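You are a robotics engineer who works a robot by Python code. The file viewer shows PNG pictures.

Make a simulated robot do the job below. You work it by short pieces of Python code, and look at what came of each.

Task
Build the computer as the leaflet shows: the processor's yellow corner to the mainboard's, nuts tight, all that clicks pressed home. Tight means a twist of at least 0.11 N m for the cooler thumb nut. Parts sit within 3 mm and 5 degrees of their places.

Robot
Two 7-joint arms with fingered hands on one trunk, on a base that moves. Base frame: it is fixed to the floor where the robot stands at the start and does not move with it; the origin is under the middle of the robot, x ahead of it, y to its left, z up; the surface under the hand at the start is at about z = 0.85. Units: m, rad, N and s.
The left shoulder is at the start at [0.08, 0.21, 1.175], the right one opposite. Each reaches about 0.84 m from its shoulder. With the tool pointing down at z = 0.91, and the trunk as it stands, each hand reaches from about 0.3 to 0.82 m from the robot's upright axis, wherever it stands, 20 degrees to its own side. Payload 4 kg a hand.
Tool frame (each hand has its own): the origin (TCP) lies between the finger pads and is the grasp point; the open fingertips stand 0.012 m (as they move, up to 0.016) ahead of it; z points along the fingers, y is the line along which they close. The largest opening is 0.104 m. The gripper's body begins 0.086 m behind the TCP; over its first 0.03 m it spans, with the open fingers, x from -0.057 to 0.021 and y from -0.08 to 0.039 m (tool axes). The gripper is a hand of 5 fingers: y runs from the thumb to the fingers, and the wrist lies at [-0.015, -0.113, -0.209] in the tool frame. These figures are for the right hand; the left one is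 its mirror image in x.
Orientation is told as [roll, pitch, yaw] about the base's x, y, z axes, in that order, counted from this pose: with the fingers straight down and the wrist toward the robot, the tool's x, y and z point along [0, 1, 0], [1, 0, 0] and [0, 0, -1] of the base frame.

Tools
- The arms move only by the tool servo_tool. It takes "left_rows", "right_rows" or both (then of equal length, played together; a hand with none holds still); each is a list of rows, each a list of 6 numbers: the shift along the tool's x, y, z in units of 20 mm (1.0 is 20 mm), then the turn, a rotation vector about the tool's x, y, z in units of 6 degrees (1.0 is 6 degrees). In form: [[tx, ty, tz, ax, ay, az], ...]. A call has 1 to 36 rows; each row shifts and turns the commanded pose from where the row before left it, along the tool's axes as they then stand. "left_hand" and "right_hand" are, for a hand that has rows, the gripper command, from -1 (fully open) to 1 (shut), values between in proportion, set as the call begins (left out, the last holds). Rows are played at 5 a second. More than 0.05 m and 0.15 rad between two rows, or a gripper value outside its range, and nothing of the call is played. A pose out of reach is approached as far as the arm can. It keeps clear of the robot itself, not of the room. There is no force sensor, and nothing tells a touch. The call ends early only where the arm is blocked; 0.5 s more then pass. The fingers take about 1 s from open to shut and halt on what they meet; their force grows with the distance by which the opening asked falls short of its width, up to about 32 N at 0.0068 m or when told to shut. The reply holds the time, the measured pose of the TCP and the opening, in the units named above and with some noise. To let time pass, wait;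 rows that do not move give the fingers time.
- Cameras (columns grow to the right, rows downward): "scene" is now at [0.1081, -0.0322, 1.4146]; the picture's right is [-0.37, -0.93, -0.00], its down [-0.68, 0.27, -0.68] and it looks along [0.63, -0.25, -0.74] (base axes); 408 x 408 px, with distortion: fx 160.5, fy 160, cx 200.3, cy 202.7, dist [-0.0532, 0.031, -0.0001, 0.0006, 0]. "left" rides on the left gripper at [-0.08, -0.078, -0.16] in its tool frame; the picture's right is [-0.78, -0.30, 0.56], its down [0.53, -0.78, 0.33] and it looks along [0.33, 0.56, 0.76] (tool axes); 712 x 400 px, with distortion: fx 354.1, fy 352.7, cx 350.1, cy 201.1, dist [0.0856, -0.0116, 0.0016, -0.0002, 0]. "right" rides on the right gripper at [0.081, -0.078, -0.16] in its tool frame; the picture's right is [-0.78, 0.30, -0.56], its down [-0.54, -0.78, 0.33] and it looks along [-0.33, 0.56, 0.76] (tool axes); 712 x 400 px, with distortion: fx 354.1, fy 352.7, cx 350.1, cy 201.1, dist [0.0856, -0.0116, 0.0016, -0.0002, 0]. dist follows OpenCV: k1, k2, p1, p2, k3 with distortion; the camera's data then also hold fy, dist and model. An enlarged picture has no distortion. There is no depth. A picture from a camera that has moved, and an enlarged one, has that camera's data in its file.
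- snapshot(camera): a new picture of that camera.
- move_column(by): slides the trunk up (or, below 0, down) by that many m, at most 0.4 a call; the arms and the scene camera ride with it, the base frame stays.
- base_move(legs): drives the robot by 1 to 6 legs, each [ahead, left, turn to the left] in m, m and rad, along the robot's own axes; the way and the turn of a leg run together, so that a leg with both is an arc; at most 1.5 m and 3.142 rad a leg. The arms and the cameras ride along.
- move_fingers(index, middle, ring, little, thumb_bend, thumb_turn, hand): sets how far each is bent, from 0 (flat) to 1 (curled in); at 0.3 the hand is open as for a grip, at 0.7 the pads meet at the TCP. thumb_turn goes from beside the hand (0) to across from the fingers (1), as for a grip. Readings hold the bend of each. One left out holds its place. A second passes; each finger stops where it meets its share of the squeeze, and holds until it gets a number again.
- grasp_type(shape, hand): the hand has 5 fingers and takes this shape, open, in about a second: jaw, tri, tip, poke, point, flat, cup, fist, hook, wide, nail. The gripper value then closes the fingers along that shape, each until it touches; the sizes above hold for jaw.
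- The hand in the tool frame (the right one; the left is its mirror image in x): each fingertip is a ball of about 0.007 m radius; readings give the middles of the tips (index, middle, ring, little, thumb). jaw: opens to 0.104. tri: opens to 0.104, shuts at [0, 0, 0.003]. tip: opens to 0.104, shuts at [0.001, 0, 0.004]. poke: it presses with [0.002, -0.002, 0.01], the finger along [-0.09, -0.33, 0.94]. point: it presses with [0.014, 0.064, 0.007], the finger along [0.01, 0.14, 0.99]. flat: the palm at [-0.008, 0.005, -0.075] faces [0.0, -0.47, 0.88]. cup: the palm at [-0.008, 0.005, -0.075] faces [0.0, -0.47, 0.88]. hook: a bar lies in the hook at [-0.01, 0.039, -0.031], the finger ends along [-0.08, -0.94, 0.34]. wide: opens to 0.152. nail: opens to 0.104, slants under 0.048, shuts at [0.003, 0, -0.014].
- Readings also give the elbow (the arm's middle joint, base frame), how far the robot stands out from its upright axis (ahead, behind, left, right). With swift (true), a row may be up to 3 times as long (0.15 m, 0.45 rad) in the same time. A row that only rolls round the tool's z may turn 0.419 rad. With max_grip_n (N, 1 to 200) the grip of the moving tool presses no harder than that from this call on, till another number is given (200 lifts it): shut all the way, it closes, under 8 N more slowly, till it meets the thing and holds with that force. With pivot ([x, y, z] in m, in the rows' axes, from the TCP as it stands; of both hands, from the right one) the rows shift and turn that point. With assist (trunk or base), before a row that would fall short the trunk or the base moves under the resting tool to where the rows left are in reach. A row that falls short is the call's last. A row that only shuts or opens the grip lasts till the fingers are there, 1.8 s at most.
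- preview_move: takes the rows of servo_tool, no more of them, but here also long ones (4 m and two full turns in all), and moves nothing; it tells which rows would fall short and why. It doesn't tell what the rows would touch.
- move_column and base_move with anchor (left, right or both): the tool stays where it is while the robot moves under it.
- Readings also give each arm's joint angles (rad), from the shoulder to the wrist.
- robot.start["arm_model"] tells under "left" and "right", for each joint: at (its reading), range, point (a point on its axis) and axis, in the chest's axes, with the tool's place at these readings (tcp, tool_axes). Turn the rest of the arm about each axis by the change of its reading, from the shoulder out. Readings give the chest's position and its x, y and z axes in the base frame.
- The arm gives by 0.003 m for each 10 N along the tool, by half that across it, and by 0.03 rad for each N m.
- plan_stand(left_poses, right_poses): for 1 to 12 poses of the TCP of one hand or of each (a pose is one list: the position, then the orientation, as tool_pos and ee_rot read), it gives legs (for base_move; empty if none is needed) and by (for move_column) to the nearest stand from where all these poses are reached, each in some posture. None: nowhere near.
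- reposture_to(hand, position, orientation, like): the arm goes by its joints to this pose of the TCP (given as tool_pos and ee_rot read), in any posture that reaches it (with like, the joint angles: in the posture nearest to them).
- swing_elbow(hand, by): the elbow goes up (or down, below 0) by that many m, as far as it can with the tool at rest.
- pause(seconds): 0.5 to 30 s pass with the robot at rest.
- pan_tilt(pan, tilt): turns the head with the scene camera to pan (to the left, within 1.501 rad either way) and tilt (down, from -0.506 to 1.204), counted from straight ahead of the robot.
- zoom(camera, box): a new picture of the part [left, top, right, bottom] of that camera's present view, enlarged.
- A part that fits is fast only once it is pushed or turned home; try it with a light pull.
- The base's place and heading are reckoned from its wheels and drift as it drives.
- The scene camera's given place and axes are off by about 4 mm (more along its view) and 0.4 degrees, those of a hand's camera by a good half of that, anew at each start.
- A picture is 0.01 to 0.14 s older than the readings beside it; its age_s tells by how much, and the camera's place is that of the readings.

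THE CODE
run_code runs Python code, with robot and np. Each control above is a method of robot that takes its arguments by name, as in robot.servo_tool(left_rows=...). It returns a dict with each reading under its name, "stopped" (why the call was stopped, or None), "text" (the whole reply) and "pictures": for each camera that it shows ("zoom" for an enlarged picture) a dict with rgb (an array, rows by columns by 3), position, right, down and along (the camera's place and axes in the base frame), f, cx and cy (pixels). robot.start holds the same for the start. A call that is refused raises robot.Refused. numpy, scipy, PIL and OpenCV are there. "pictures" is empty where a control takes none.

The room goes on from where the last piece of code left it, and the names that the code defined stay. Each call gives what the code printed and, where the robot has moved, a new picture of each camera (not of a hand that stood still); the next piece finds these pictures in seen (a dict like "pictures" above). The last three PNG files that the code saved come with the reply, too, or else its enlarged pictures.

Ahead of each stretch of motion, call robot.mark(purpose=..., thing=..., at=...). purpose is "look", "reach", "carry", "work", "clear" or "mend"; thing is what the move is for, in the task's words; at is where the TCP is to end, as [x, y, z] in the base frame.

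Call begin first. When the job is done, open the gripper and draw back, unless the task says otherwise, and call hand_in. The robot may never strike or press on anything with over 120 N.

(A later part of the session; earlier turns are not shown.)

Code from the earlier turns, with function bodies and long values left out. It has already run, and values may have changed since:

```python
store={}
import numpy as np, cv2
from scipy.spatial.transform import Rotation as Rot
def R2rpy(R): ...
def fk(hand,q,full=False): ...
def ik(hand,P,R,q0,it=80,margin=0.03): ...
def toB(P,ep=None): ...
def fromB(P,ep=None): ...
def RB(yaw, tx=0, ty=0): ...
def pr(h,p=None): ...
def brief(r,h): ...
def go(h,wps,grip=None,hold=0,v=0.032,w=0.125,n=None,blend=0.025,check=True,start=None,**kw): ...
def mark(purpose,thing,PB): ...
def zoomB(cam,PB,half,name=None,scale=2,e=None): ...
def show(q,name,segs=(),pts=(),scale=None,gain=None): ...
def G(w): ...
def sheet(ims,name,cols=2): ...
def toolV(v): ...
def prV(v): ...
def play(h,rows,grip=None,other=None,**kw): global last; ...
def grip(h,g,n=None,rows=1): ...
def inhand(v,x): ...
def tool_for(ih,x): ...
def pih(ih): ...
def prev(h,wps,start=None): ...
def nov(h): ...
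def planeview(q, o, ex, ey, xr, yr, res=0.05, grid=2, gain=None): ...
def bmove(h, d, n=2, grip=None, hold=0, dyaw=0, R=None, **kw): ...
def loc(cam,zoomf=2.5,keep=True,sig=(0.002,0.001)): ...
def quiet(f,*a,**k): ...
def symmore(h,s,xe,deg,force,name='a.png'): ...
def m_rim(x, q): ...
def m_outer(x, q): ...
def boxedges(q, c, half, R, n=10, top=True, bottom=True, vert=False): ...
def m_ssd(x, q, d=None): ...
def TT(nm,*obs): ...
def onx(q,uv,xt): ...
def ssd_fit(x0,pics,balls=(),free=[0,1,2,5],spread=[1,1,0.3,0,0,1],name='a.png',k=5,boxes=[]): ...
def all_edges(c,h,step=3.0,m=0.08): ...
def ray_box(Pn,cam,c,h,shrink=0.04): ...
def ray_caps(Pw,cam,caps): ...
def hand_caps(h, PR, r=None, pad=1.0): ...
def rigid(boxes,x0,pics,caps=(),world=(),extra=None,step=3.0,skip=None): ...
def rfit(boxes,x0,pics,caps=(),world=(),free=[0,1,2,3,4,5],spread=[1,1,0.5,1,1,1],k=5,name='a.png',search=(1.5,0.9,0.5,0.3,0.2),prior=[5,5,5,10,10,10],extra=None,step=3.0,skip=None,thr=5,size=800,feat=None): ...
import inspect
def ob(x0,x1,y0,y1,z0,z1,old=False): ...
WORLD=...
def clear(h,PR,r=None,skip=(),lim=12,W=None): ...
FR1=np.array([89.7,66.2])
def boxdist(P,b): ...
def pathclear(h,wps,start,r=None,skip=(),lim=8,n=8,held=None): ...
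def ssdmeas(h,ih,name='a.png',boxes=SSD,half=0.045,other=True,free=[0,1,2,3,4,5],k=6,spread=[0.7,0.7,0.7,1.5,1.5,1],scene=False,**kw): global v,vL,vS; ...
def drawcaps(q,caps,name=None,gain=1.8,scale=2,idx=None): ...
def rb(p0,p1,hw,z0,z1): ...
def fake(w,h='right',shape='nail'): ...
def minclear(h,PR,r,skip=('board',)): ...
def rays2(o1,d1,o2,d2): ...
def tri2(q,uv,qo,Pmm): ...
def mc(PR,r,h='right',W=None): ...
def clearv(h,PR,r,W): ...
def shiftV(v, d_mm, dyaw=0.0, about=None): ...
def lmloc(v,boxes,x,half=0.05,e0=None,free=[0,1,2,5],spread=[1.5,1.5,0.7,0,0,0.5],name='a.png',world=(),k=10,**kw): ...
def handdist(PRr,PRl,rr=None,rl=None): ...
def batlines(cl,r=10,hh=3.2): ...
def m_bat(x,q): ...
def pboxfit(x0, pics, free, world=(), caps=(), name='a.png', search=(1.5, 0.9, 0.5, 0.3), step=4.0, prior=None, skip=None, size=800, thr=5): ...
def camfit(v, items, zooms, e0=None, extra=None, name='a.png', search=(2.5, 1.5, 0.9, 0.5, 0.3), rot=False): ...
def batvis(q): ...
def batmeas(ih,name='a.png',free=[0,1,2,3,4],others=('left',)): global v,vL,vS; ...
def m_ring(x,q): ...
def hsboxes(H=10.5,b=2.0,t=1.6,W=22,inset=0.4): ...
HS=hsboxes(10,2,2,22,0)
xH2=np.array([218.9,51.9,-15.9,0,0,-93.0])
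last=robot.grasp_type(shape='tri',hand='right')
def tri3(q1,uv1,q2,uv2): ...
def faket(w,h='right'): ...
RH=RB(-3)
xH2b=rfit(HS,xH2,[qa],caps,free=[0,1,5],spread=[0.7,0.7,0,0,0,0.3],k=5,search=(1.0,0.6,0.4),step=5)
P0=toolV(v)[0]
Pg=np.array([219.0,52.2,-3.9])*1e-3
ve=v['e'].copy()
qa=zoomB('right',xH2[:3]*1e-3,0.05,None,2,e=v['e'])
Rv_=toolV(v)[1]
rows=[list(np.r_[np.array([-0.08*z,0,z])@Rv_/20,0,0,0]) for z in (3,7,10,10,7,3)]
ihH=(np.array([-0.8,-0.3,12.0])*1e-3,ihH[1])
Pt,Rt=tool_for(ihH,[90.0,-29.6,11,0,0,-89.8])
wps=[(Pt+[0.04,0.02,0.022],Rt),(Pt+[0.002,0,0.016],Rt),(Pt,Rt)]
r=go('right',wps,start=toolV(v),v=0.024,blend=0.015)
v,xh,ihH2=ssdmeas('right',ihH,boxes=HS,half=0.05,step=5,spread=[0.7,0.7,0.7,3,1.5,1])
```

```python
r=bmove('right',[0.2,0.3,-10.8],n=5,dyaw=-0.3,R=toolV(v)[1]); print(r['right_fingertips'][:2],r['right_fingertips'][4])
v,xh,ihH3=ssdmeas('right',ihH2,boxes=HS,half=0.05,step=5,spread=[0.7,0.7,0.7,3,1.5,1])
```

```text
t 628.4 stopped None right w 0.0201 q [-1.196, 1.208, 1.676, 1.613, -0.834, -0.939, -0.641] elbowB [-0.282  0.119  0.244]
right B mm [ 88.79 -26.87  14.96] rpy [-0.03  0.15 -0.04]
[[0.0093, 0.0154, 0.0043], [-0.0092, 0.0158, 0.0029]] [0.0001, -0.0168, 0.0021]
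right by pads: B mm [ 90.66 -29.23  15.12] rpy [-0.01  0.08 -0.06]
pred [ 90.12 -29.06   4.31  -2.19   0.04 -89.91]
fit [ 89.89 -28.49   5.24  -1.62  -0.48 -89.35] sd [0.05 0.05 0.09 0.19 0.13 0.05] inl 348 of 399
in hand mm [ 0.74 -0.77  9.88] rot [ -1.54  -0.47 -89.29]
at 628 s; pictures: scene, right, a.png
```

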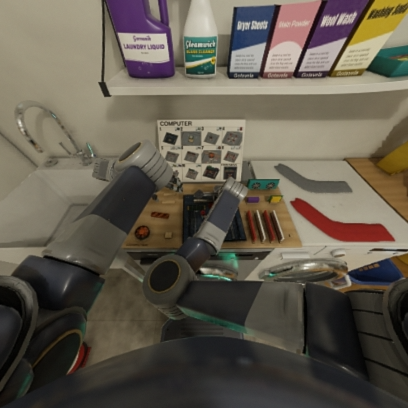

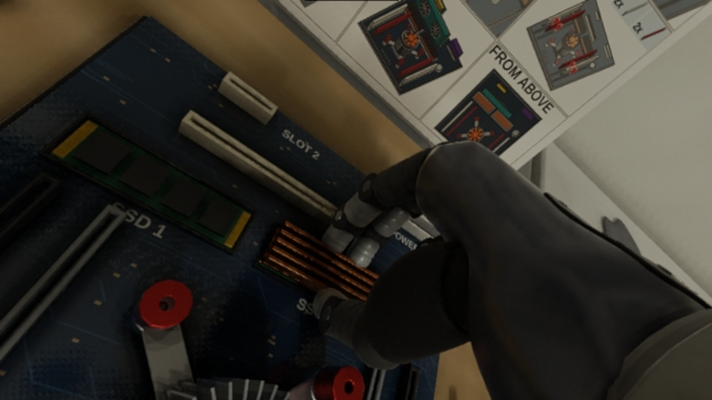

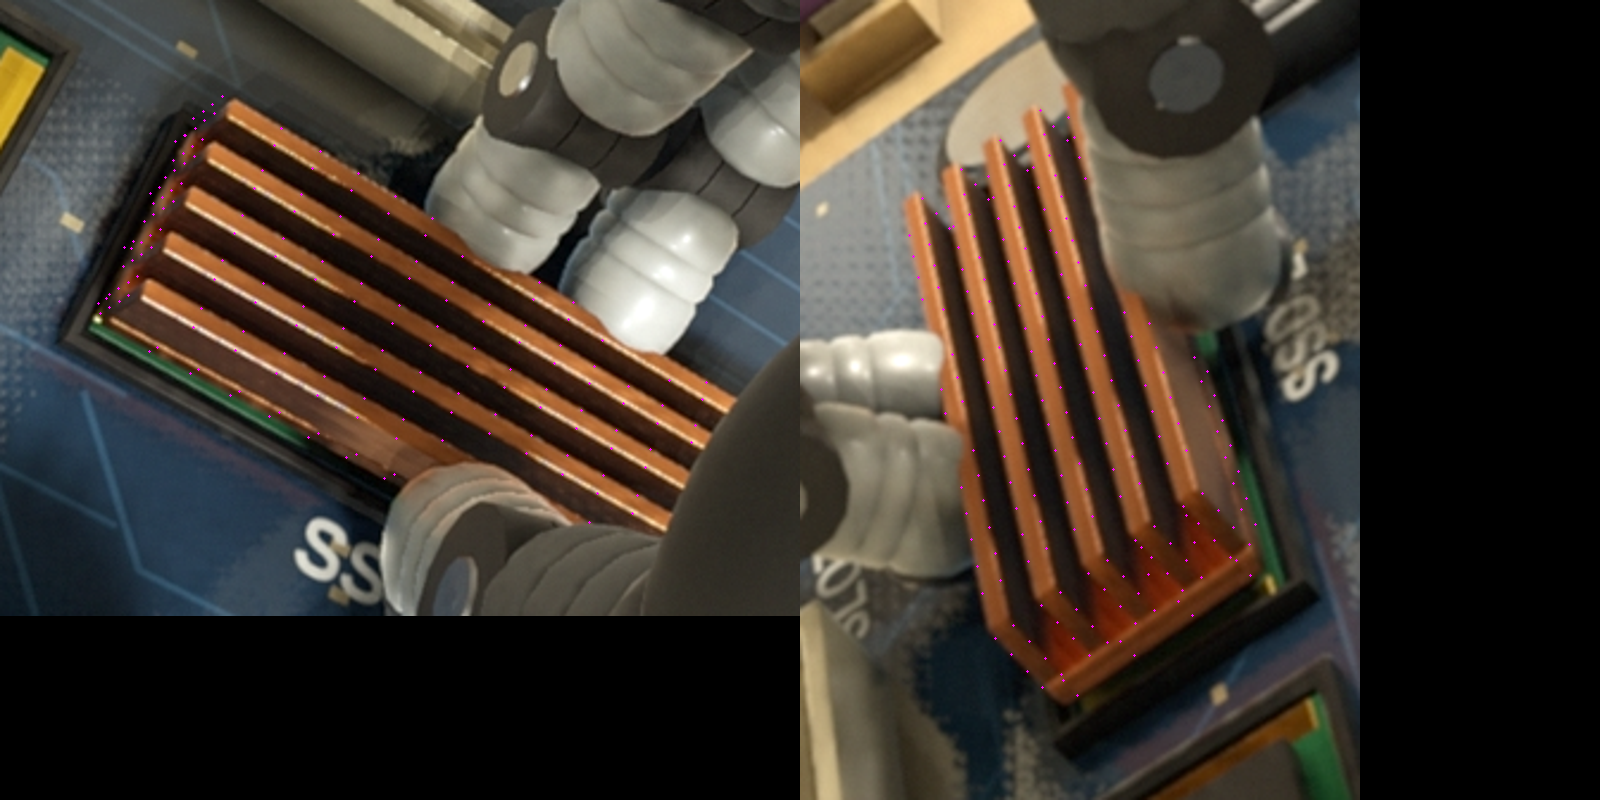

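```python
Rv_=toolV(v)[1]
r=bmove('right',[0,-0.2,-1.2],n=2,R=Rv_)
mark('clear','heat sink',np.array([90,-40,55])*1e-3)
r=play('right',[[0]*6]*2+[list(np.r_[np.array(d)@Rv_/20,0,0,0]) for d in ([0,0,3],[0,0,8],[0,0,12],[0,0,10],[0,0,5])],G(0.028))
v=loc('right',keep=False); prV(v); vL=quiet(loc,'left',keep=False)
pics=[zoomB(c,np.array([90,-29,9])*1e-3,0.05,None,2,e=vv['e']) for c,vv in (('right',v),('left',vL))]
caps=hand_caps('right',toolV(v))+hand_caps('left',toolV(vL))
for H,b in ((10,2),(10.5,2.5),(11,3),(11,2)):
    x=rfit(hsboxes(H,b,1.9,22,0),[90,-29.5,3.4+0,0,0,-89.7],pics,caps,free=[0,1,2,5],spread=[0.5,0.5,0.5,0,0,0.3],k=5,search=(1.0,0.6,0.4,0.25),step=4,name='a.png' if (H,b)==(11,3) else None)
```

```text
t 629.0 stopped None right w 0.0201 q [-1.194, 1.206, 1.676, 1.613, -0.831, -0.937, -0.642] elbowB [-0.282  0.119  0.243]
right B mm [ 89.07 -26.4   14.71] rpy [ 0.05  0.1  -0.15]
t 631.8 stopped None right w 0.0279 q [-1.196, 1.286, 1.625, 1.656, -0.916, -0.998, -0.639] elbowB [-0.276  0.128  0.263]
right B mm [ 88.31 -24.76  50.6 ] rpy [0.06 0.25 0.03]
right pads 22 rms 1.91 e [0.35 2.4  1.68 2.41 0.64 2.89]
right by pads: B mm [ 90.33 -28.21  49.74] rpy [ 0.01  0.13 -0.07]
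fit [ 89.69 -28.98   4.86   0.     0.   -89.39] sd [0.03 0.05 0.06 0.03] inl 503 of 639
fit [ 89.65 -29.3    4.57   0.     0.   -89.38] sd [0.03 0.05 0.07 0.03] inl 508 of 637
fit [ 89.53 -28.47   4.29   0.     0.   -89.36] sd [0.03 0.04 0.07 0.03] inl 500 of 660
fit [ 89.37 -29.07   4.69   0.     0.   -89.61] sd [0.03 0.05 0.06 0.03] inl 429 of 600
at 632 s; pictures: scene, right, a.png
```

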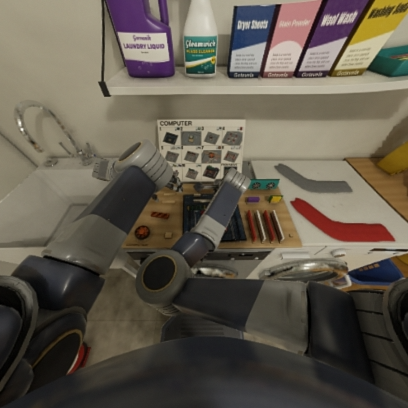

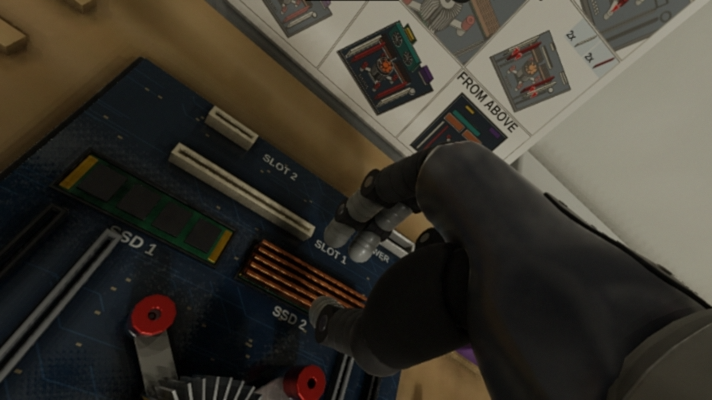

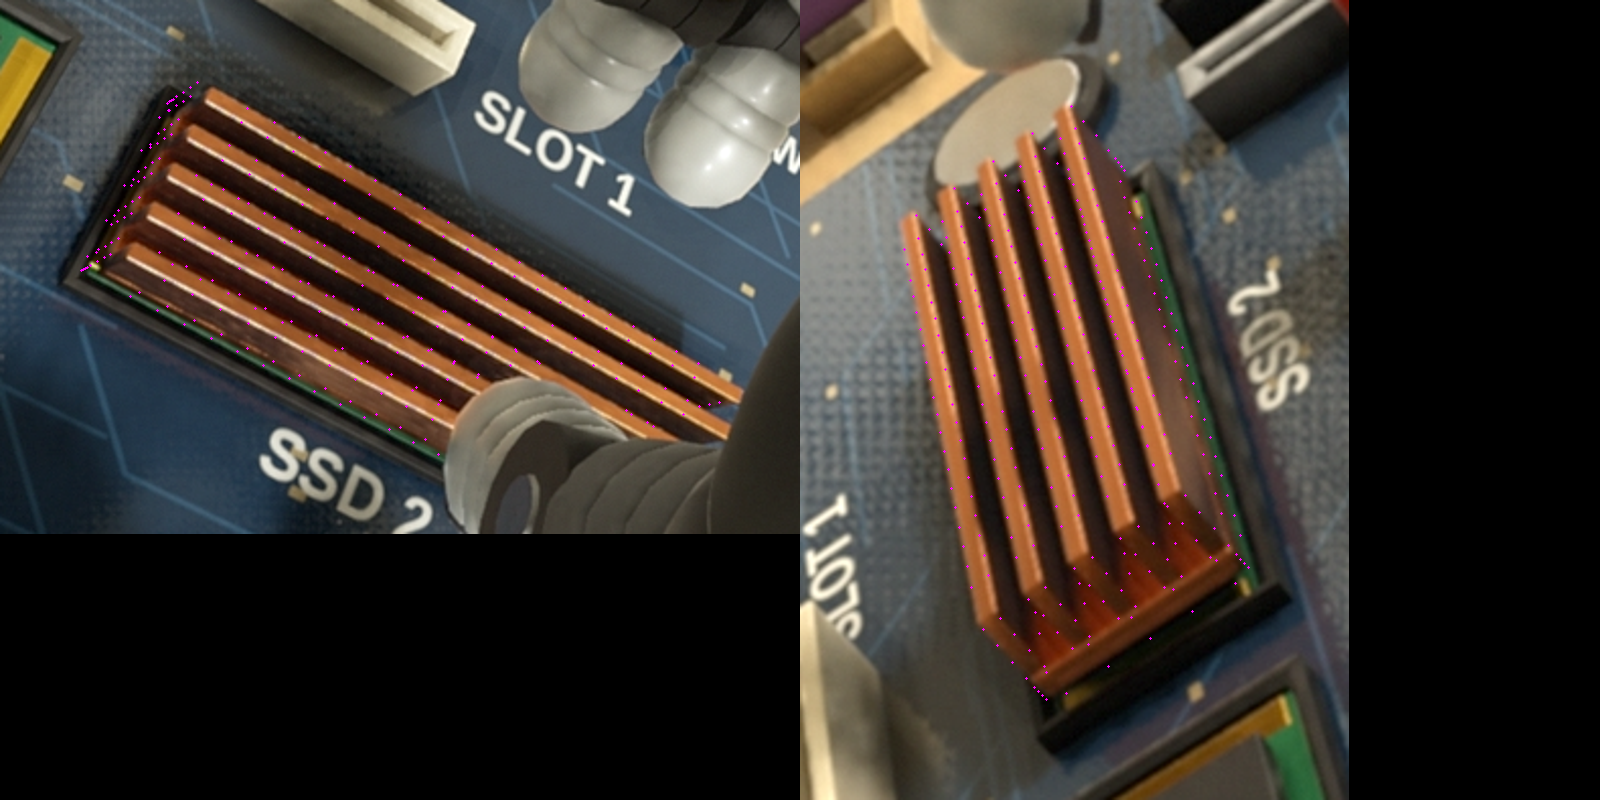

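```python
ql=zoomB('left',np.array([90,9,7])*1e-3,0.016,None,2,e=vL['e']); qr_=zoomB('right',np.array([90,9,7])*1e-3,0.02,None,2,e=v['e'])
ims=[]
for yy in (10.3,):
    ims+=[planeview(q,[90,yy,0],[-1,0,0],[0,0,1],(-16,16),(-4,18),res=0.04,grid=2,gain=2.2) for q in (ql,qr_)]
qs=zoomB('scene',np.array([80,-10,7])*1e-3,0.03,None,2,e=quiet(loc,'scene',keep=False)['e'])
sheet(ims,'a.png')
```

```text
at 632 s; pictures: a.png
```

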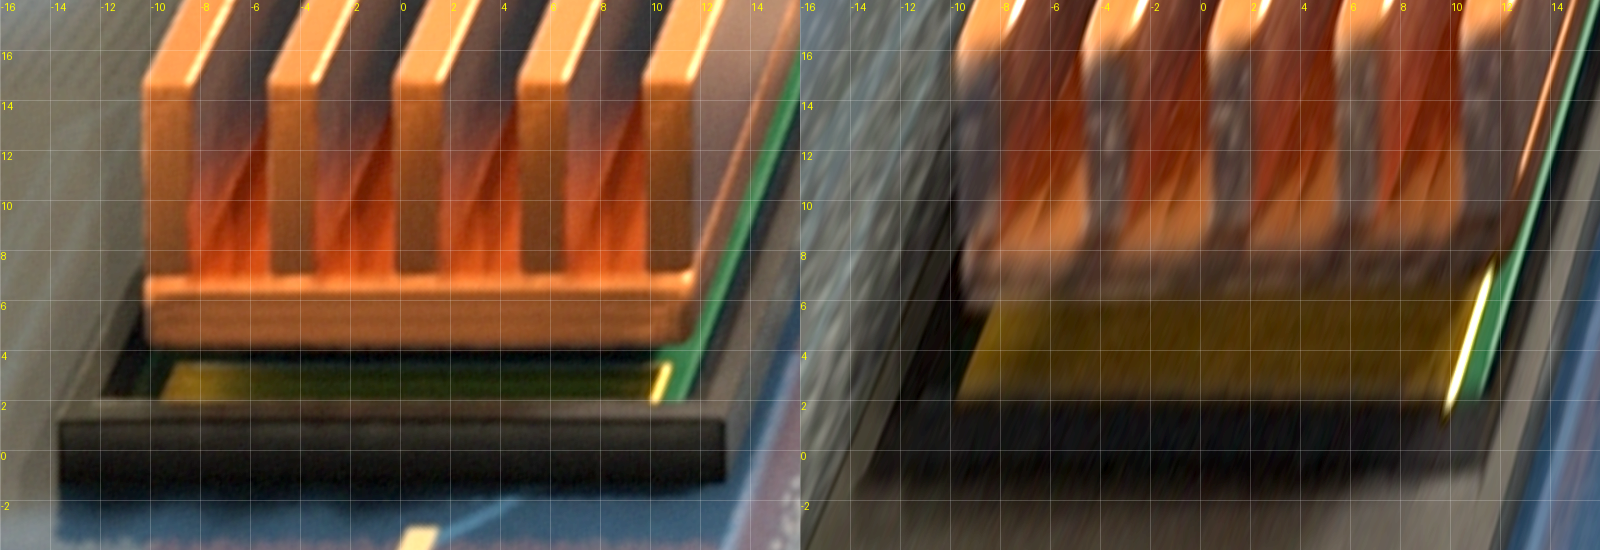

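```python
HS=hsboxes(11,2.8,2,22,0)
WORLD['hs2']=ob(78.7,100.7,-70,10,0,14.4); WORLD['bat']=[np.array([92,-99.8,1.6]),np.array([12.5,12.5,1.6]),0,'cyl']
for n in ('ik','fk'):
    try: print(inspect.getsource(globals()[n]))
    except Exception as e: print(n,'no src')
am=robot.start['arm_model']['right']; print([j['range'] for j in am['joints']] if 'joints' in am else am.keys())
print(last['right_joint angles'],last['left_joint angles'],last['chest position'],last['chest axes'])
o=fk('right',np.array(last['right_joint angles']),True); print(type(o),len(o)); print(o)
print(last['right_tool_pos'],last['right_ee_rot'],last['right_elbow'])
```

```text
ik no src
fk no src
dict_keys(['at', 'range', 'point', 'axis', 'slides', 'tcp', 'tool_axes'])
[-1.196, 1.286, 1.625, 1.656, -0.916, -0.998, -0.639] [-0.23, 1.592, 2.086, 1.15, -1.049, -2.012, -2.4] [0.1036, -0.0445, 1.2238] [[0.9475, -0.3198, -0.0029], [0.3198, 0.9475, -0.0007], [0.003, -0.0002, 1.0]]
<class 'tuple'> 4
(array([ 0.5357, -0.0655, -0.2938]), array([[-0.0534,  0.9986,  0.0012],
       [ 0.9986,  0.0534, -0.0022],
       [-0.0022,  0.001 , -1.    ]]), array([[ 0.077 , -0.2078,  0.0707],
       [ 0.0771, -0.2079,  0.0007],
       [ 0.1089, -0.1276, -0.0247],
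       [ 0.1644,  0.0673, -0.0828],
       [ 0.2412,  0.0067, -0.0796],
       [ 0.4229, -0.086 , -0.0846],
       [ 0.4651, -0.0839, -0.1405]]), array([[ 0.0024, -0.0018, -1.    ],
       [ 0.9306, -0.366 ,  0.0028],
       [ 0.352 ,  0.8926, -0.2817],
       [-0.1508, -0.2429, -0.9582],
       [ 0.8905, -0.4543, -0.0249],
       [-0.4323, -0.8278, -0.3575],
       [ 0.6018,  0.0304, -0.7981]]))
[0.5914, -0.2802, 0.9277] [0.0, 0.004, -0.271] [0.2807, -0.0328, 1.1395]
at 632 s; pictures: none, as the robot has not moved
```

```python
print(np.array(am['range']).T)
def chestT():
    return np.array(last['chest position']),np.array(last['chest axes']).T
def BtoChest(P,R):
    Pw=fromB(P); o=fromB(np.zeros(3)); Rw=np.array([fromB(e)-o for e in np.eye(3)]).T
    c,A=chestT(); return (Pw-c)@A,A.T@Rw@R
def ChestToB(p):
    c,A=chestT(); return toB(c+A@p)
def iks(h,P,R,n=40,seed=0,q0=None):
    Pc,Rc=BtoChest(np.array(P,float),R); rg=np.array(robot.start['arm_model'][h]['range']); rng=np.random.default_rng(seed); out=[]
    for i in range(n):
        qi=q0 if (q0 is not None and i==0) else rg[:,0]+(rg[:,1]-rg[:,0])*rng.random(7)
        o=ik(h,Pc,Rc,np.array(qi,float),margin=0.05); q=np.array(o[0] if isinstance(o,tuple) else o)
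        p,Rr,pts,_=fk(h,q,True)
        if np.linalg.norm(p-Pc)<0.002 and np.linalg.norm(Rot.from_matrix(Rr@Rc.T).as_rotvec())<0.02:
            out.append((np.round(q,2),np.round(ChestToB(pts[3])*1e3),round(float(np.minimum(q-rg[:,0],rg[:,1]-q).min()),2)))
    out.sort(key=lambda t:t[1][1]); return out
for nm,P,yaw in (('ram1',[10,-158,60],87),('slot+98',[28,98,35],90),('slot-74',[28,-74,35],90),('ram4',[5,-265,15],87)):
    o=iks('right',np.array(P)*1e-3,RB(yaw)); print(nm,len(o))
    for t in o[::max(1,len(o)//6)]: print('   ',t[0].tolist(),t[1],t[2])
```

```text
[[-1.8675 -1.1519 -2.5656  0.0349 -2.8623 -2.0071 -3.002 ]
 [ 1.8675  2.1642  2.5656  2.5656  2.8623  2.0071  3.002 ]]
ram1 22
    [0.96, 1.56, -1.84, 1.44, -0.89, 1.07, 1.79] [-237. -408.  350.] 0.6
    [0.98, 1.15, -1.37, 1.44, 1.72, -1.45, -1.18] [-255. -387.  222.] 0.56
    [0.86, 0.9, -1.0, 1.44, -1.73, 1.72, 1.96] [-251. -334.  154.] 0.29
    [0.64, 0.74, -0.59, 1.44, -2.0, 1.93, 1.89] [-239. -273.  115.] 0.07
    [-0.14, 1.99, 2.52, 1.44, 1.28, 1.33, 0.57] [-112. -107.  483.] 0.05
    [-0.18, 1.96, 2.46, 1.44, -1.81, -1.37, -2.59] [-110.  -96.  476.] 0.11
    [-0.21, 1.94, 2.41, 1.44, 1.37, 1.41, 0.55] [-109.  -88.  469.] 0.16
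    [-0.46, 1.45, 1.71, 1.44, -1.1, -1.95, -2.52] [-113.   -5.  314.] 0.05
slot+98 24
    [0.33, 1.26, -1.54, 1.31, 1.7, -1.02, -0.78] [-121. -268.  255.] 0.91
    [0.13, 0.84, -0.83, 1.31, 1.11, -1.46, -0.85] [-171. -197.  136.] 0.54
    [-0.33, 0.69, -0.03, 1.31, -2.5, 1.73, 2.07] [-210.  -96.  103.] 0.27
    [-0.66, 0.74, 0.52, 1.31, 0.3, -1.84, -1.28] [-228.  -26.  114.] 0.17
    [-0.72, 1.88, 2.52, 1.31, -1.57, -1.11, -2.19] [-165.   41.  454.] 0.05
    [-0.79, 1.83, 2.39, 1.31, 1.67, 1.19, 0.96] [-175.   59.  438.] 0.18
slot-74 23
    [0.76, 1.37, -1.7, 1.39, -1.15, 1.09, 1.97] [-191. -371.  290.] 0.79
    [0.77, 1.17, -1.47, 1.39, 1.73, -1.27, -1.11] [-204. -358.  230.] 0.73
    [0.62, 0.85, -0.97, 1.39, 1.31, -1.62, -1.13] [-219. -292.  141.] 0.39
    [0.24, 0.66, -0.29, 1.39, -2.25, 1.91, 1.87] [-219. -198.   98.] 0.1
    [-0.34, 1.91, 2.52, 1.39, -1.73, -1.27, -2.49] [-115.  -52.  461.] 0.05
    [-0.34, 1.91, 2.52, 1.39, 1.41, 1.27, 0.65] [-115.  -52.  461.] 0.05
    [-0.34, 1.91, 2.52, 1.39, 1.41, 1.27, 0.65] [-115.  -52.  461.] 0.05
    [-0.6, 1.59, 1.97, 1.39, -1.24, -1.67, -2.45] [-131.   29.  360.] 0.33
ram4 21
    [1.07, 1.48, -1.91, 1.19, -0.84, 1.22, 1.45] [-265. -420.  327.] 0.66
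    [1.1, 1.12, -1.38, 1.19, 1.73, -1.54, -1.53] [-286. -396.  215.] 0.47
    [0.96, 0.88, -0.9, 1.19, 1.33, -1.81, -1.54] [-274. -340.  147.] 0.2
    [0.81, 0.78, -0.58, 1.19, -2.05, 1.95, 1.55] [-258. -301.  122.] 0.06
    [0.14, 1.79, 2.52, 1.19, 1.22, 1.42, 0.47] [ -92. -187.  429.] 0.05
    [0.1, 1.76, 2.44, 1.19, -1.85, -1.47, -2.69] [ -88. -175.  420.] 0.13
    [-0.0, 1.65, 2.19, 1.19, 1.53, 1.62, 0.43] [ -79. -141.  382.] 0.38
at 632 s; pictures: none, as the robot has not moved
```

```python
def ik1(h,P,R,q0):
    Pc,Rc=BtoChest(np.array(P,float),R); o=ik(h,Pc,Rc,np.array(q0,float),margin=0.05); return np.array(o[0] if isinstance(o,tuple) else o)
def jpath(h,q0,q1,n=11):
    c,A=chestT(); o=fromB(np.zeros(3)); Rw=np.array([fromB(e)-o for e in np.eye(3)]).T
    for t in np.linspace(0,1,n):
        p,Rr,pts,_=fk(h,q0+t*(q1-q0),True); Rb=Rw.T@A@Rr; P=ChestToB(p)*1e3; sg=1 if h=='right' else -1
        print('%.1f'%t,'tcp',np.round(P),'z axis',np.round(Rb[:,2],2),'wrist',np.round(ChestToB(pts[5])*1e3),'elbow',np.round(ChestToB(pts[3])*1e3),'cam',np.round(P+Rb@[81*sg,-78,-160]))
qc=np.array(last['right_joint angles'])
qA=ik1('right',np.array([80,-90,110])*1e-3,RB(10),qc); print(np.round(qA,2))
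for like in ([0.98,1.15,-1.37,1.44,1.72,-1.45,-1.18],):
    qB=ik1('right',np.array([10,-160,110])*1e-3,RB(87),like); print(np.round(qB,2)); jpath('right',qA,qB)
print(toB(np.array([0.1036,-0.0445,1.2238])))
```

```text
[-0.99  1.37  1.51  1.76 -0.84 -1.31 -1.03]
[ 0.97  1.24 -1.29  1.47  1.79 -1.52 -1.11]
0.0 tcp [ 80. -90. 110.] z axis [ 0. -0. -1.] wrist [ -29. -124.  319.] elbow [-220.  106.  287.] cam [-11. -24. 270.]
0.1 tcp [ 155. -141.  232.] z axis [ 0.36 -0.03 -0.93] wrist [ -23. -167.  388.] elbow [-175.   68.  278.] cam [ 15. -68. 347.]
0.2 tcp [ 186. -174.  355.] z axis [ 0.64 -0.1  -0.77] wrist [ -32. -194.  450.] elbow [-139.   21.  269.] cam [ 16. -98. 412.]
0.3 tcp [ 188. -175.  454.] z axis [ 0.81 -0.15 -0.57] wrist [ -44. -203.  499.] elbow [-112.  -33.  261.] cam [   4. -110.  457.]
0.4 tcp [ 180. -149.  510.] z axis [ 0.89 -0.15 -0.43] wrist [ -52. -199.  532.] elbow [-97. -92. 255.] cam [  -9. -110.  477.]
0.5 tcp [ 174. -111.  513.] z axis [ 0.92 -0.11 -0.38] wrist [ -50. -186.  545.] elbow [ -94. -153.  250.] cam [ -17. -107.  471.]
0.6 tcp [171. -82. 466.] z axis [ 0.89 -0.08 -0.44] wrist [ -36. -176.  537.] elbow [-104. -213.  246.] cam [ -21. -111.  445.]
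0.7 tcp [163. -75. 383.] z axis [ 0.8  -0.06 -0.6 ] wrist [ -14. -176.  507.] elbow [-126. -269.  244.] cam [ -24. -127.  406.]
0.8 tcp [136. -93. 283.] z axis [ 0.61 -0.07 -0.79] wrist [   9. -192.  459.] elbow [-158. -319.  244.] cam [ -33. -155.  360.]
0.9 tcp [  84. -126.  187.] z axis [ 0.34 -0.06 -0.94] wrist [  23. -226.  394.] elbow [-199. -361.  244.] cam [ -49. -192.  314.]
1.0 tcp [  10. -160.  110.] z axis [ 0. -0. -1.] wrist [  19. -274.  319.] elbow [-247. -393.  245.] cam [ -75. -234.  270.]
[-0.4439  0.0693  0.3469]
at 632 s; pictures: none, as the robot has not moved
```

```python
def selfmotion(h,P,R,q,dq3,steps=20):
    # follow the arm's self-motion by changing joint 3
    q=np.array(q,float); q=ik1(h,P,R,q); tgt=q[2]+dq3
    for i in range(200):
        if abs(q[2]-tgt)<0.02: break
        qq=q.copy(); qq[2]+=np.clip(tgt-q[2],-0.1,0.1); q=ik1(h,P,R,qq)
    return q
def jdev(h,q0,q1):
    Ps=np.array([ChestToB(fk(h,q0+t*(q1-q0),True)[0])*1e3 for t in np.linspace(0,1,21)]); L=Ps[0]+np.linspace(0,1,21)[:,None]*(Ps[-1]-Ps[0])
    return np.round(np.abs(Ps-L).max(0)),np.round(Ps.min(0)),np.round(Ps.max(0))
legs=[(np.array([75,-75,95]),20,0.45),(np.array([45,-120,95]),50,-0.5),(np.array([10,-160,75]),87,-1.3)]
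q=qc.copy(); QS=[]
for P,yaw,q3 in legs:
    qn=ik1('right',P*1e-3,RB(yaw),q); qn=selfmotion('right',P*1e-3,RB(yaw),qn,q3-qn[2]); QS.append(qn)
    print(np.round(qn,2),np.round(ChestToB(fk('right',qn,True)[2][3])*1e3),jdev('right',q,qn)); q=qn
print(jdev('right',QS[0],QS[2]))
jpath('right',qc,QS[0],6); jpath('right',QS[0],QS[2],9)
```

```text
[-0.45  0.62  0.47  1.75 -0.01 -1.71 -0.43] [-234.  -72.   93.] (array([58., 51., 65.]), array([  75., -100.,   52.]), array([139., -25., 142.]))
[ 0.51  0.67 -0.49  1.68  0.83 -1.74 -0.6 ] [-237. -243.  102.] (array([25.,  6., 26.]), array([  45., -120.,   95.]), array([ 87., -75., 121.]))
[ 0.96  1.13 -1.29  1.45  1.69 -1.52 -1.16] [-253. -382.  215.] (array([14., 24., 16.]), array([  10., -160.,   75.]), array([  48., -112.,  104.]))
(array([ 70.,  75., 100.]), array([  10., -160.,   75.]), array([118., -39., 186.]))
0.0 tcp [ 87. -25.  52.] z axis [-0. -0. -1.] wrist [-27. -39. 261.] elbow [-276.  128.  264.] cam [  9.  56. 212.]
0.2 tcp [122. -71.  96.] z axis [ 0.11  0.02 -0.99] wrist [-15. -84. 291.] elbow [-246.   96.  222.] cam [ 30.  11. 248.]
0.4 tcp [137. -95. 129.] z axis [ 0.19  0.02 -0.98] wrist [ -13. -112.  313.] elbow [-225.   57.  183.] cam [ 32. -16. 274.]
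0.6 tcp [ 135. -100.  142.] z axis [ 0.2   0.02 -0.98] wrist [ -16. -127.  324.] elbow [-215.   14.  149.] cam [ 22. -28. 283.]
0.8 tcp [115. -91. 129.] z axis [ 0.14  0.01 -0.99] wrist [ -20. -131.  321.] elbow [-219.  -31.  118.] cam [  2. -29. 276.]
1.0 tcp [ 75. -75.  95.] z axis [ 0. -0. -1.] wrist [ -27. -128.  304.] elbow [-234.  -72.   93.] cam [-26. -26. 255.]
0.0 tcp [ 75. -75.  95.] z axis [ 0. -0. -1.] wrist [ -27. -128.  304.] elbow [-234.  -72.   93.] cam [-26. -26. 255.]
0.1 tcp [101. -56. 137.] z axis [ 0.14  0.01 -0.99] wrist [ -15. -130.  332.] elbow [-208. -100.  103.] cam [-29. -30. 281.]
0.2 tcp [115. -43. 169.] z axis [ 0.25  0.01 -0.97] wrist [  -6. -134.  353.] elbow [-188. -134.  114.] cam [-34. -41. 296.]
0.4 tcp [118. -39. 185.] z axis [ 0.32 -0.   -0.95] wrist [   3. -140.  367.] elbow [-176. -174.  127.] cam [-38. -57. 301.]
0.5 tcp [112. -43. 184.] z axis [ 0.34 -0.01 -0.94] wrist [  11. -150.  371.] elbow [-172. -217.  142.] cam [-41. -80. 299.]
0.6 tcp [ 99. -58. 167.] z axis [ 0.32 -0.02 -0.95] wrist [  19. -167.  364.] elbow [-178. -262.  158.] cam [ -45. -109.  289.]
0.8 tcp [ 79. -84. 140.] z axis [ 0.25 -0.03 -0.97] wrist [  26. -191.  346.] elbow [-194. -306.  176.] cam [ -49. -145.  275.]
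0.9 tcp [  49. -119.  108.] z axis [ 0.14 -0.03 -0.99] wrist [  27. -227.  319.] elbow [-219. -347.  195.] cam [ -58. -187.  256.]
1.0 tcp [  10. -160.   75.] z axis [ 0. -0. -1.] wrist [  19. -274.  284.] elbow [-253. -382.  215.] cam [ -75. -234.  235.]
at 632 s; pictures: none, as the robot has not moved
```

```python
def RBw():
    o=fromB(np.zeros(3)); return np.array([fromB(e)-o for e in np.eye(3)]).T
def repose(h,P,R,like):
    global last
    r=robot.reposture_to(hand=h,position=[float(a) for a in fromB(np.array(P,float))],orientation=[float(a) for a in R2rpy(RBw()@R)],like=[float(a) for a in like]); last=r; brief(r,h); pr(h); return r
print(np.round(R2rpy(RBw()@toolV(v)[1]),3),last['right_ee_rot'])
mark('clear','heat sink',np.array([10,-160,75])*1e-3)
r=repose('right',np.array([75,-75,95])*1e-3,RB(20),QS[0])
if r['stopped'] is None and abs(r['right_joint angles'][2]-QS[0][2])<0.4:
    r=repose('right',np.array([10,-160,75])*1e-3,RB(87),QS[2])
print(r['text'][-900:])
```

```text
[-0.     0.002 -0.273] [0.0, 0.004, -0.271]
t 635.0 stopped None right w 0.0276 q [-0.44, 0.611, 0.44, 1.759, -0.005, -1.717, -0.407] elbowB [-0.237 -0.082  0.094]
right B mm [ 74.95 -75.3   94.93] rpy [ 0.19  0.05 19.73]
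t 638.9 stopped None right w 0.0276 q [0.951, 1.087, -1.232, 1.466, 1.635, -1.559, -1.141] elbowB [-0.255 -0.377  0.202]
right B mm [   8.88 -158.82   75.6 ] rpy [ 0.   -0.12 87.24]
.0001], [0.0426, 0.0573, -0.0192], [-0.0003, -0.0585, 0.0013]]
left_joint angles: [-0.23, 1.59, 2.086, 1.15, -1.047, -2.012, -2.4]
left_elbow: [0.4888, -0.045, 1.242]
right_tool_pos: [0.4794, -0.386, 0.9537]
right_ee_rot: [-0.001, -0.002, 1.25]
right_gripper_width: 0.0276
right_shape: tri
right_bend: [0.59, 0.59, 0.95, 0.96, 0.58, 1.0]
right_fingertips: [[0.0093, 0.0206, 0.0033], [-0.0095, 0.0216, 0.0041], [-0.0258, -0.0071, -0.0559], [-0.0364, -0.0077, -0.0622], [-0.0005, -0.0212, 0.0022]]
right_joint angles: [0.951, 1.087, -1.232, 1.466, 1.635, -1.559, -1.141]
right_elbow: [0.1661, -0.5255, 1.0792]
trunk travel left (down, up): [-0.6, 0.24]
robot x, y, heading: [0.0979, -0.0479, -0.327]
stands out: [0.586, 0.27, 0.39, 0.509]
chest position: [0.1033, -0.0463, 1.226]
chest axes: [[0.9475, -0.3198, -0.0031], [0.3198, 0.9475, 0.0007], [0.0027, -0.0016, 1.0]]
head pan, tilt: [-0.002, 0.901]
at 639 s; pictures: scene, right
```

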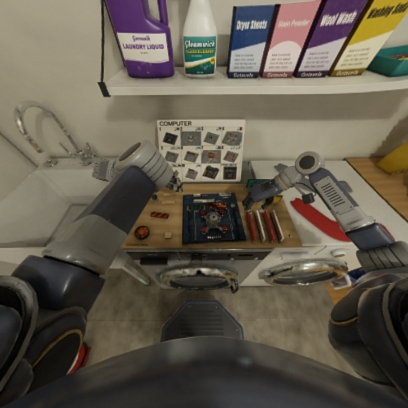

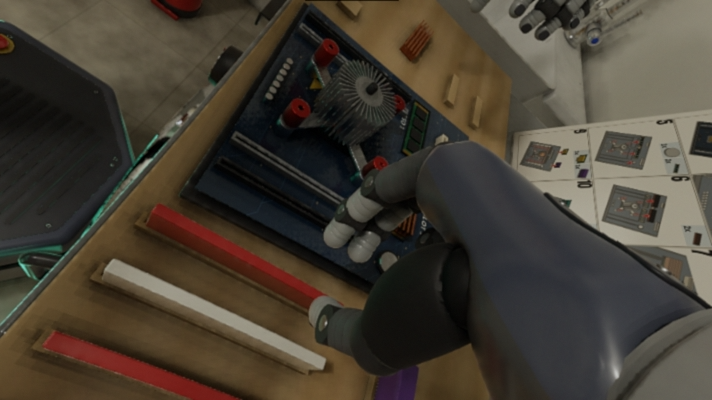

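```python
v=loc('right',keep=False); prV(v); vS=loc('scene',keep=False); vR=v
qH1=zoomB('scene',np.array([60,232,-10])*1e-3,0.04,None,2,e=vS['e']); qH1r=zoomB('right',np.array([60,232,-10])*1e-3,0.045,None,2,e=v['e'])
xH1=rfit(HS,[66,229,-15.9,0,0,-102.5],[qH1,qH1r,store['R_H1']],free=[0,1,5],spread=[1,1,0,0,0,0.5],k=8,search=(1.5,0.9,0.5),step=5,size=560)
qF=zoomB('scene',np.array([-24,292,-8])*1e-3,0.03,None,2,e=vS['e']); show(qF,'b.png',gain=1.6)
qP=zoomB('right',np.array([0,0,57])*1e-3,0.02,None,2,e=v['e']); show(qP,'c.png',gain=1.6)
```

```text
right pads 15 rms 0.72 e [-0.31  1.92  0.96  0.69  3.79  1.31]
right by pads: B mm [  12.08 -160.92   73.88] rpy [-0.06 -0.18 87.15]
scene pads 40 rms 0.37 e [ 0.65 -0.04  0.5   0.03 -0.53  1.22]
fit [  66.12  229.69  -15.9     0.      0.   -102.78] sd [0.01 0.03 0.02] inl 626 of 984
at 639 s; pictures: a.png, b.png, c.png
```

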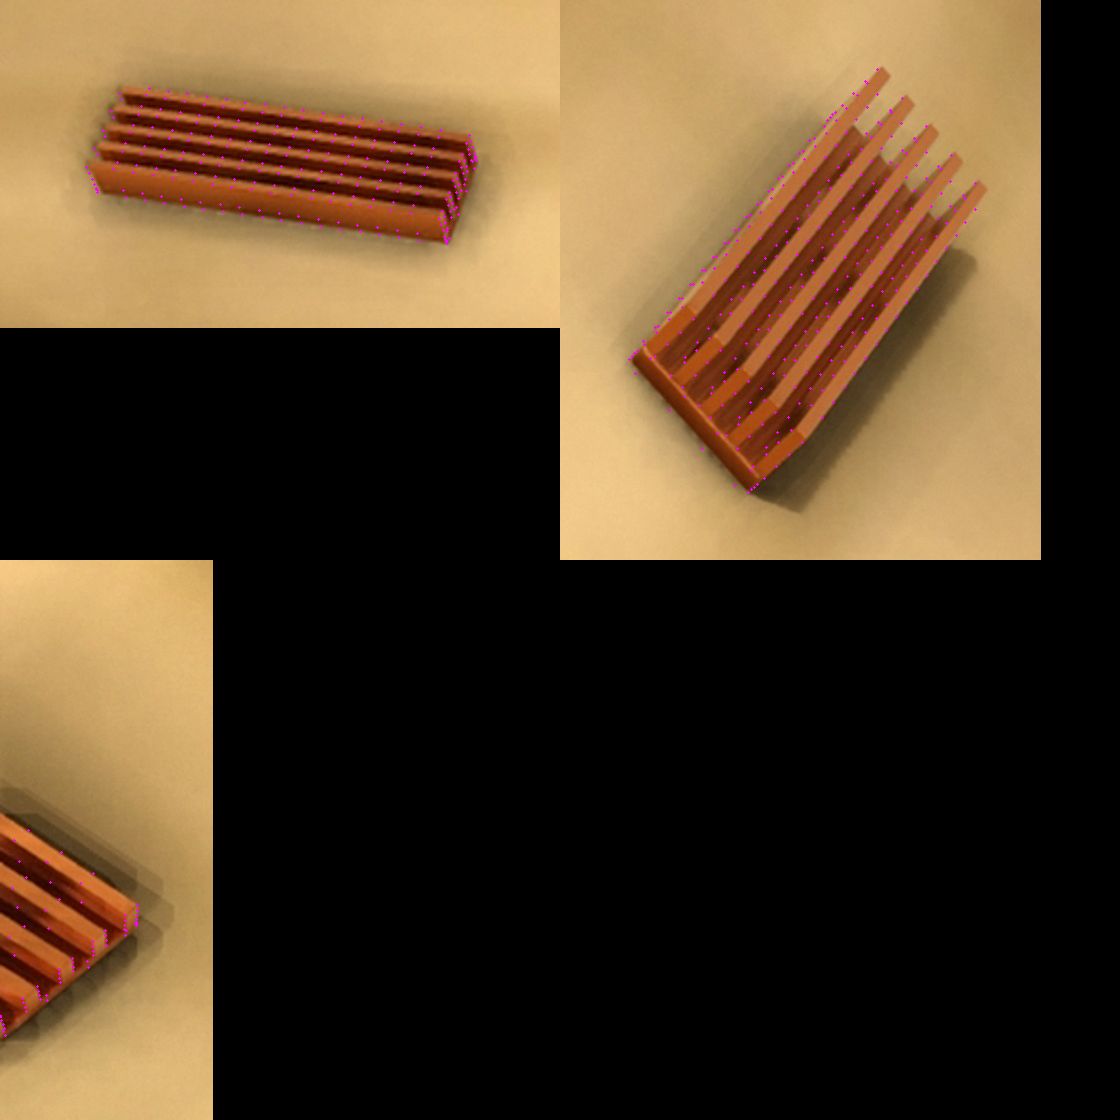

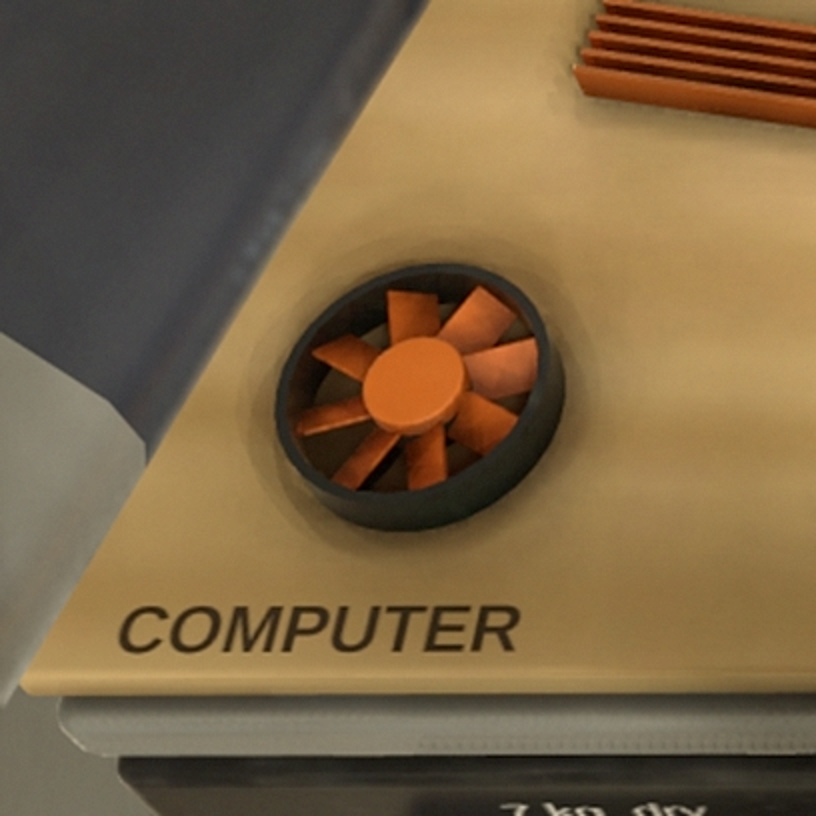

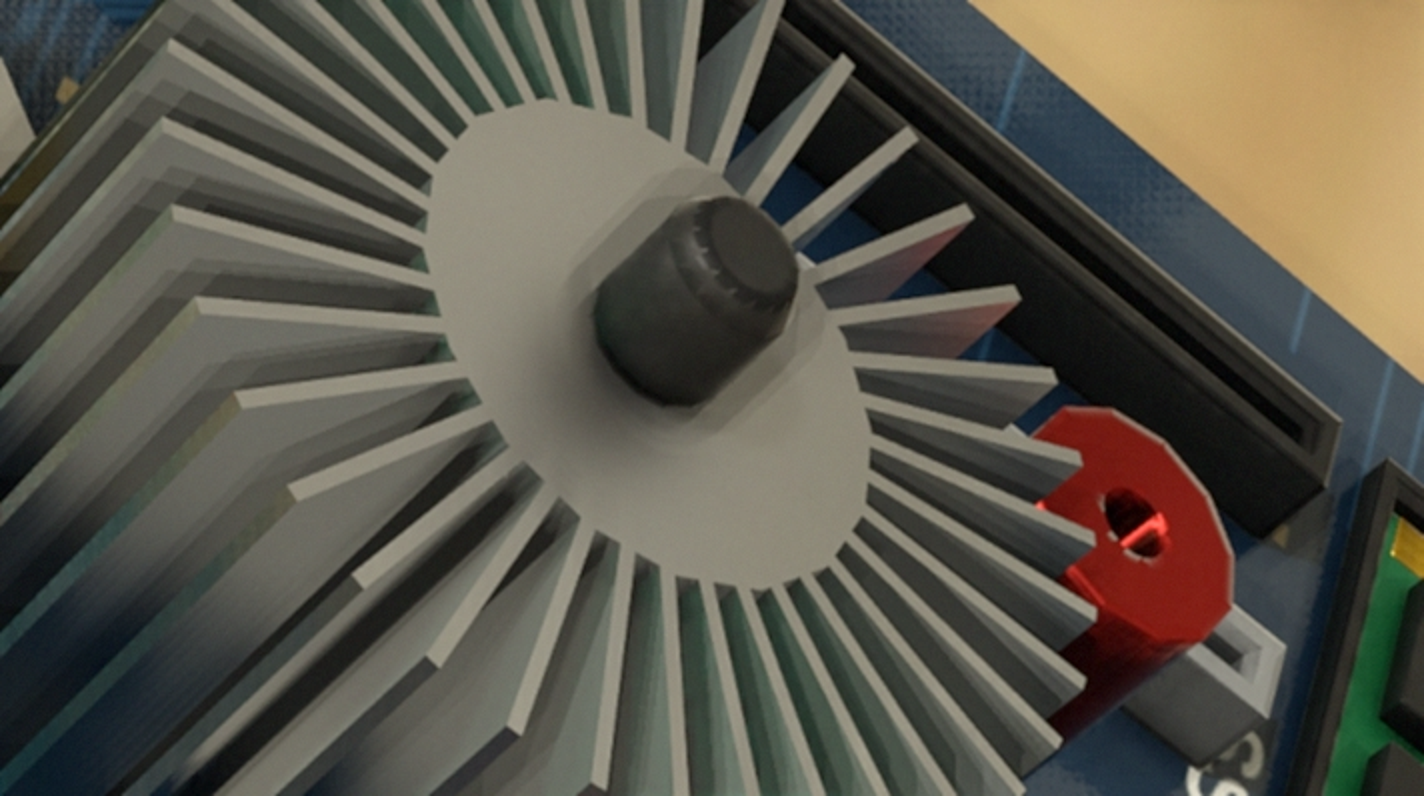

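```python
print(np.array(robot.start['arm_model']['left']['range']).T)
qL=np.array(last['left_joint angles']); print(np.round(ChestToB(fk('left',qL,True)[2][3])*1e3))
for nm,P,yaw in (('H1',[66,230,40],-13),('ssd1',[90,60,15],0),('fan',[-25,292,0],-20),('peg',[0,0,65],-20),('side',[80,170,100],None)):
    o=iks('left',np.array(P)*1e-3,RB(yaw) if yaw is not None else RB(-88,-30),n=30); print(nm,len(o))
    for t in o[::max(1,len(o)//5)]: print('   ',t[0].tolist(),t[1],t[2])
for dy in (0,-3,-5,-7): print(dy,clear('left',(np.r_[FR1+[0,dy],3.4+12]*1e-3,RB(0)),faket(0.026,'left'),lim=8))
```

```text
[[-1.8675 -1.1519 -2.5656  0.0349 -2.8623 -2.0071 -3.002 ]
 [ 1.8675  2.1642  2.5656  2.5656  2.8623  2.0071  3.002 ]]
[-72. 174. 365.]
H1 15
    [-0.95, 1.11, 1.62, 1.85, -0.54, -1.34, -1.11] [-228.   37.  216.] 0.67
    [-0.67, 1.88, 2.26, 1.85, 2.3, 0.79, 1.32] [-153.   78.  451.] 0.29
    [-0.53, 2.0, 2.44, 1.85, -0.84, -0.66, -2.0] [-141.  118.  489.] 0.12
    [-0.47, 2.04, 2.52, 1.85, 2.31, 0.61, 1.07] [-137.  134.  500.] 0.05
    [0.85, 0.56, -1.05, 1.85, -2.74, 1.45, -2.93] [-263.  394.   89.] 0.07
ssd1 16
    [-1.29, 1.23, 1.67, 1.52, -1.06, -0.84, -0.28] [-312.   -5.  249.] 0.57
    [-0.94, 1.87, 2.49, 1.52, -1.38, -0.12, -0.82] [-213.   32.  454.] 0.08
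    [-0.93, 1.89, 2.52, 1.52, -1.35, -0.1, -0.87] [-209.   36.  458.] 0.05
    [-1.17, 0.74, 1.06, 1.52, -0.72, -1.22, 0.08] [-306.   85.  122.] 0.69
    [-0.04, 1.88, -2.5, 1.52, -2.02, 0.74, -1.17] [-75. 260. 456.] 0.06
    [0.32, 1.19, -1.63, 1.52, 0.56, -1.34, 1.38] [-92. 368. 238.] 0.67
fan 20
    [-0.81, 1.15, 1.96, 2.05, 2.77, 1.52, 1.44] [-190.   52.  233.] 0.1
    [-0.28, 1.87, 2.5, 2.05, -0.72, -1.04, -2.49] [-93. 172. 453.] 0.06
    [-0.27, 1.88, 2.52, 2.05, 2.42, 1.03, 0.64] [-92. 175. 455.] 0.05
    [0.72, 0.02, -0.38, 2.05, -2.77, 1.53, 2.59] [-370.  272.   49.] 0.09
    [1.76, 0.4, -1.65, 2.05, -2.57, 1.34, 2.94] [-391.  391.   74.] 0.06
peg 17
    [-1.58, 1.36, 1.68, 1.78, -0.97, -0.97, -0.64] [-394.  -17.  287.] 0.29
    [-1.29, 2.01, 2.32, 1.78, 2.09, 0.34, 1.87] [-309.   13.  488.] 0.16
    [-1.56, 0.98, 1.36, 1.78, 2.36, 1.26, 2.77] [-386.   30.  178.] 0.24
    [-1.37, 0.67, 0.96, 1.78, -0.56, -1.47, -0.1] [-347.   98.  106.] 0.49
    [-0.09, 2.05, -2.4, 1.78, 1.06, -0.72, 1.92] [-97. 251. 501.] 0.11
    [0.18, 1.66, -1.93, 1.78, 0.88, -1.11, 1.59] [-62. 331. 383.] 0.5
side 22
    [-0.24, 1.63, 2.15, 1.21, -1.08, -1.95, -2.42] [-74. 171. 377.] 0.05
    [-0.08, 1.8, 2.52, 1.21, 1.7, 1.73, 0.65] [-71. 225. 432.] 0.05
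    [0.26, 0.7, 0.03, 1.21, -1.92, 1.87, 1.82] [-181.  310.  106.] 0.13
    [0.63, 1.8, -2.52, 1.21, -2.57, -1.1, -2.2] [-119.  441.  432.] 0.05
    [0.67, 1.76, -2.42, 1.21, 0.45, 1.07, 1.0] [-125.  455.  420.] 0.15
    [0.9, 1.35, -1.72, 1.21, -0.5, 1.09, 1.53] [-175.  507.  286.] 0.82
0 ['board:th_tip 3.9', 'slot1:idx_tip 1.6', 'rs74:th_tip -1.7']
-3 ['board:th_tip 3.9', 'slot1:idx_tip 1.6', 'rs74:th_tip 0.5']
-5 ['board:th_tip 3.9', 'slot1:idx_tip 1.6', 'rs74:th_tip 2.2']
-7 ['board:th_tip 3.9', 'slot1:idx_tip 1.6', 'rs74:th_tip 4.0']
at 639 s; pictures: none, as the robot has not moved
```

```python
vL=loc('left',keep=False); prV(vL)
RH=RB(-12.8); PH=xH1[:3]+RH@[-5,0,0]; PH[2]=-4.0
wps=[((PH+[0,-8,60])*1e-3,RB(-30)),((PH+[0,0,20])*1e-3,RH)]
txt=prev('left',wps+[(PH*1e-3,RH),(np.array([88,100,50])*1e-3,RB(0)),(np.array([90,61,15])*1e-3,RB(0))],toolV(vL)); print(txt)
if 'every row' in txt:
    mark('reach','heat sink',PH*1e-3)
    last=robot.grasp_type(shape='tri',hand='left')
    r=go('left',wps,start=toolV(vL),grip=G(0.036),v=0.028,w=0.125); print(r['left_fingertips'])
    vL=loc('left',keep=False); prV(vL)
    qa=zoomB('left',xH1[:3]*1e-3,0.05,None,2,e=vL['e']); caps=hand_caps('left',toolV(vL))
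    xH1b=rfit(HS,xH1,[qa],caps,free=[0,1,5],spread=[1.5,1.5,0,0,0,0.5],k=12,search=(1.5,1.0,0.6,0.4),step=5); drawcaps(qa,hand_caps('left',toolV(vL),pad=0),'b.png',gain=1.5,idx=[0,1,3,4,12,13])
```

```text
left pads 23 rms 0.94 e [0.2  0.47 0.61 0.11 1.15 0.78]
left by pads: B mm [ 84.97 174.68  99.82] rpy [  0.21 -29.76 -91.09]
left hand would fall short: row 4 (row 4: the arm would meet the robot's body; short by 0.079 m and 0.122 rad; another posture of the arm reaches the last pose; with assist the robot looks for a place from which the rows are in reach)
at 639 s; pictures: scene, 4193_zoom.png, 4194_zoom.png, 4195_zoom.png
```

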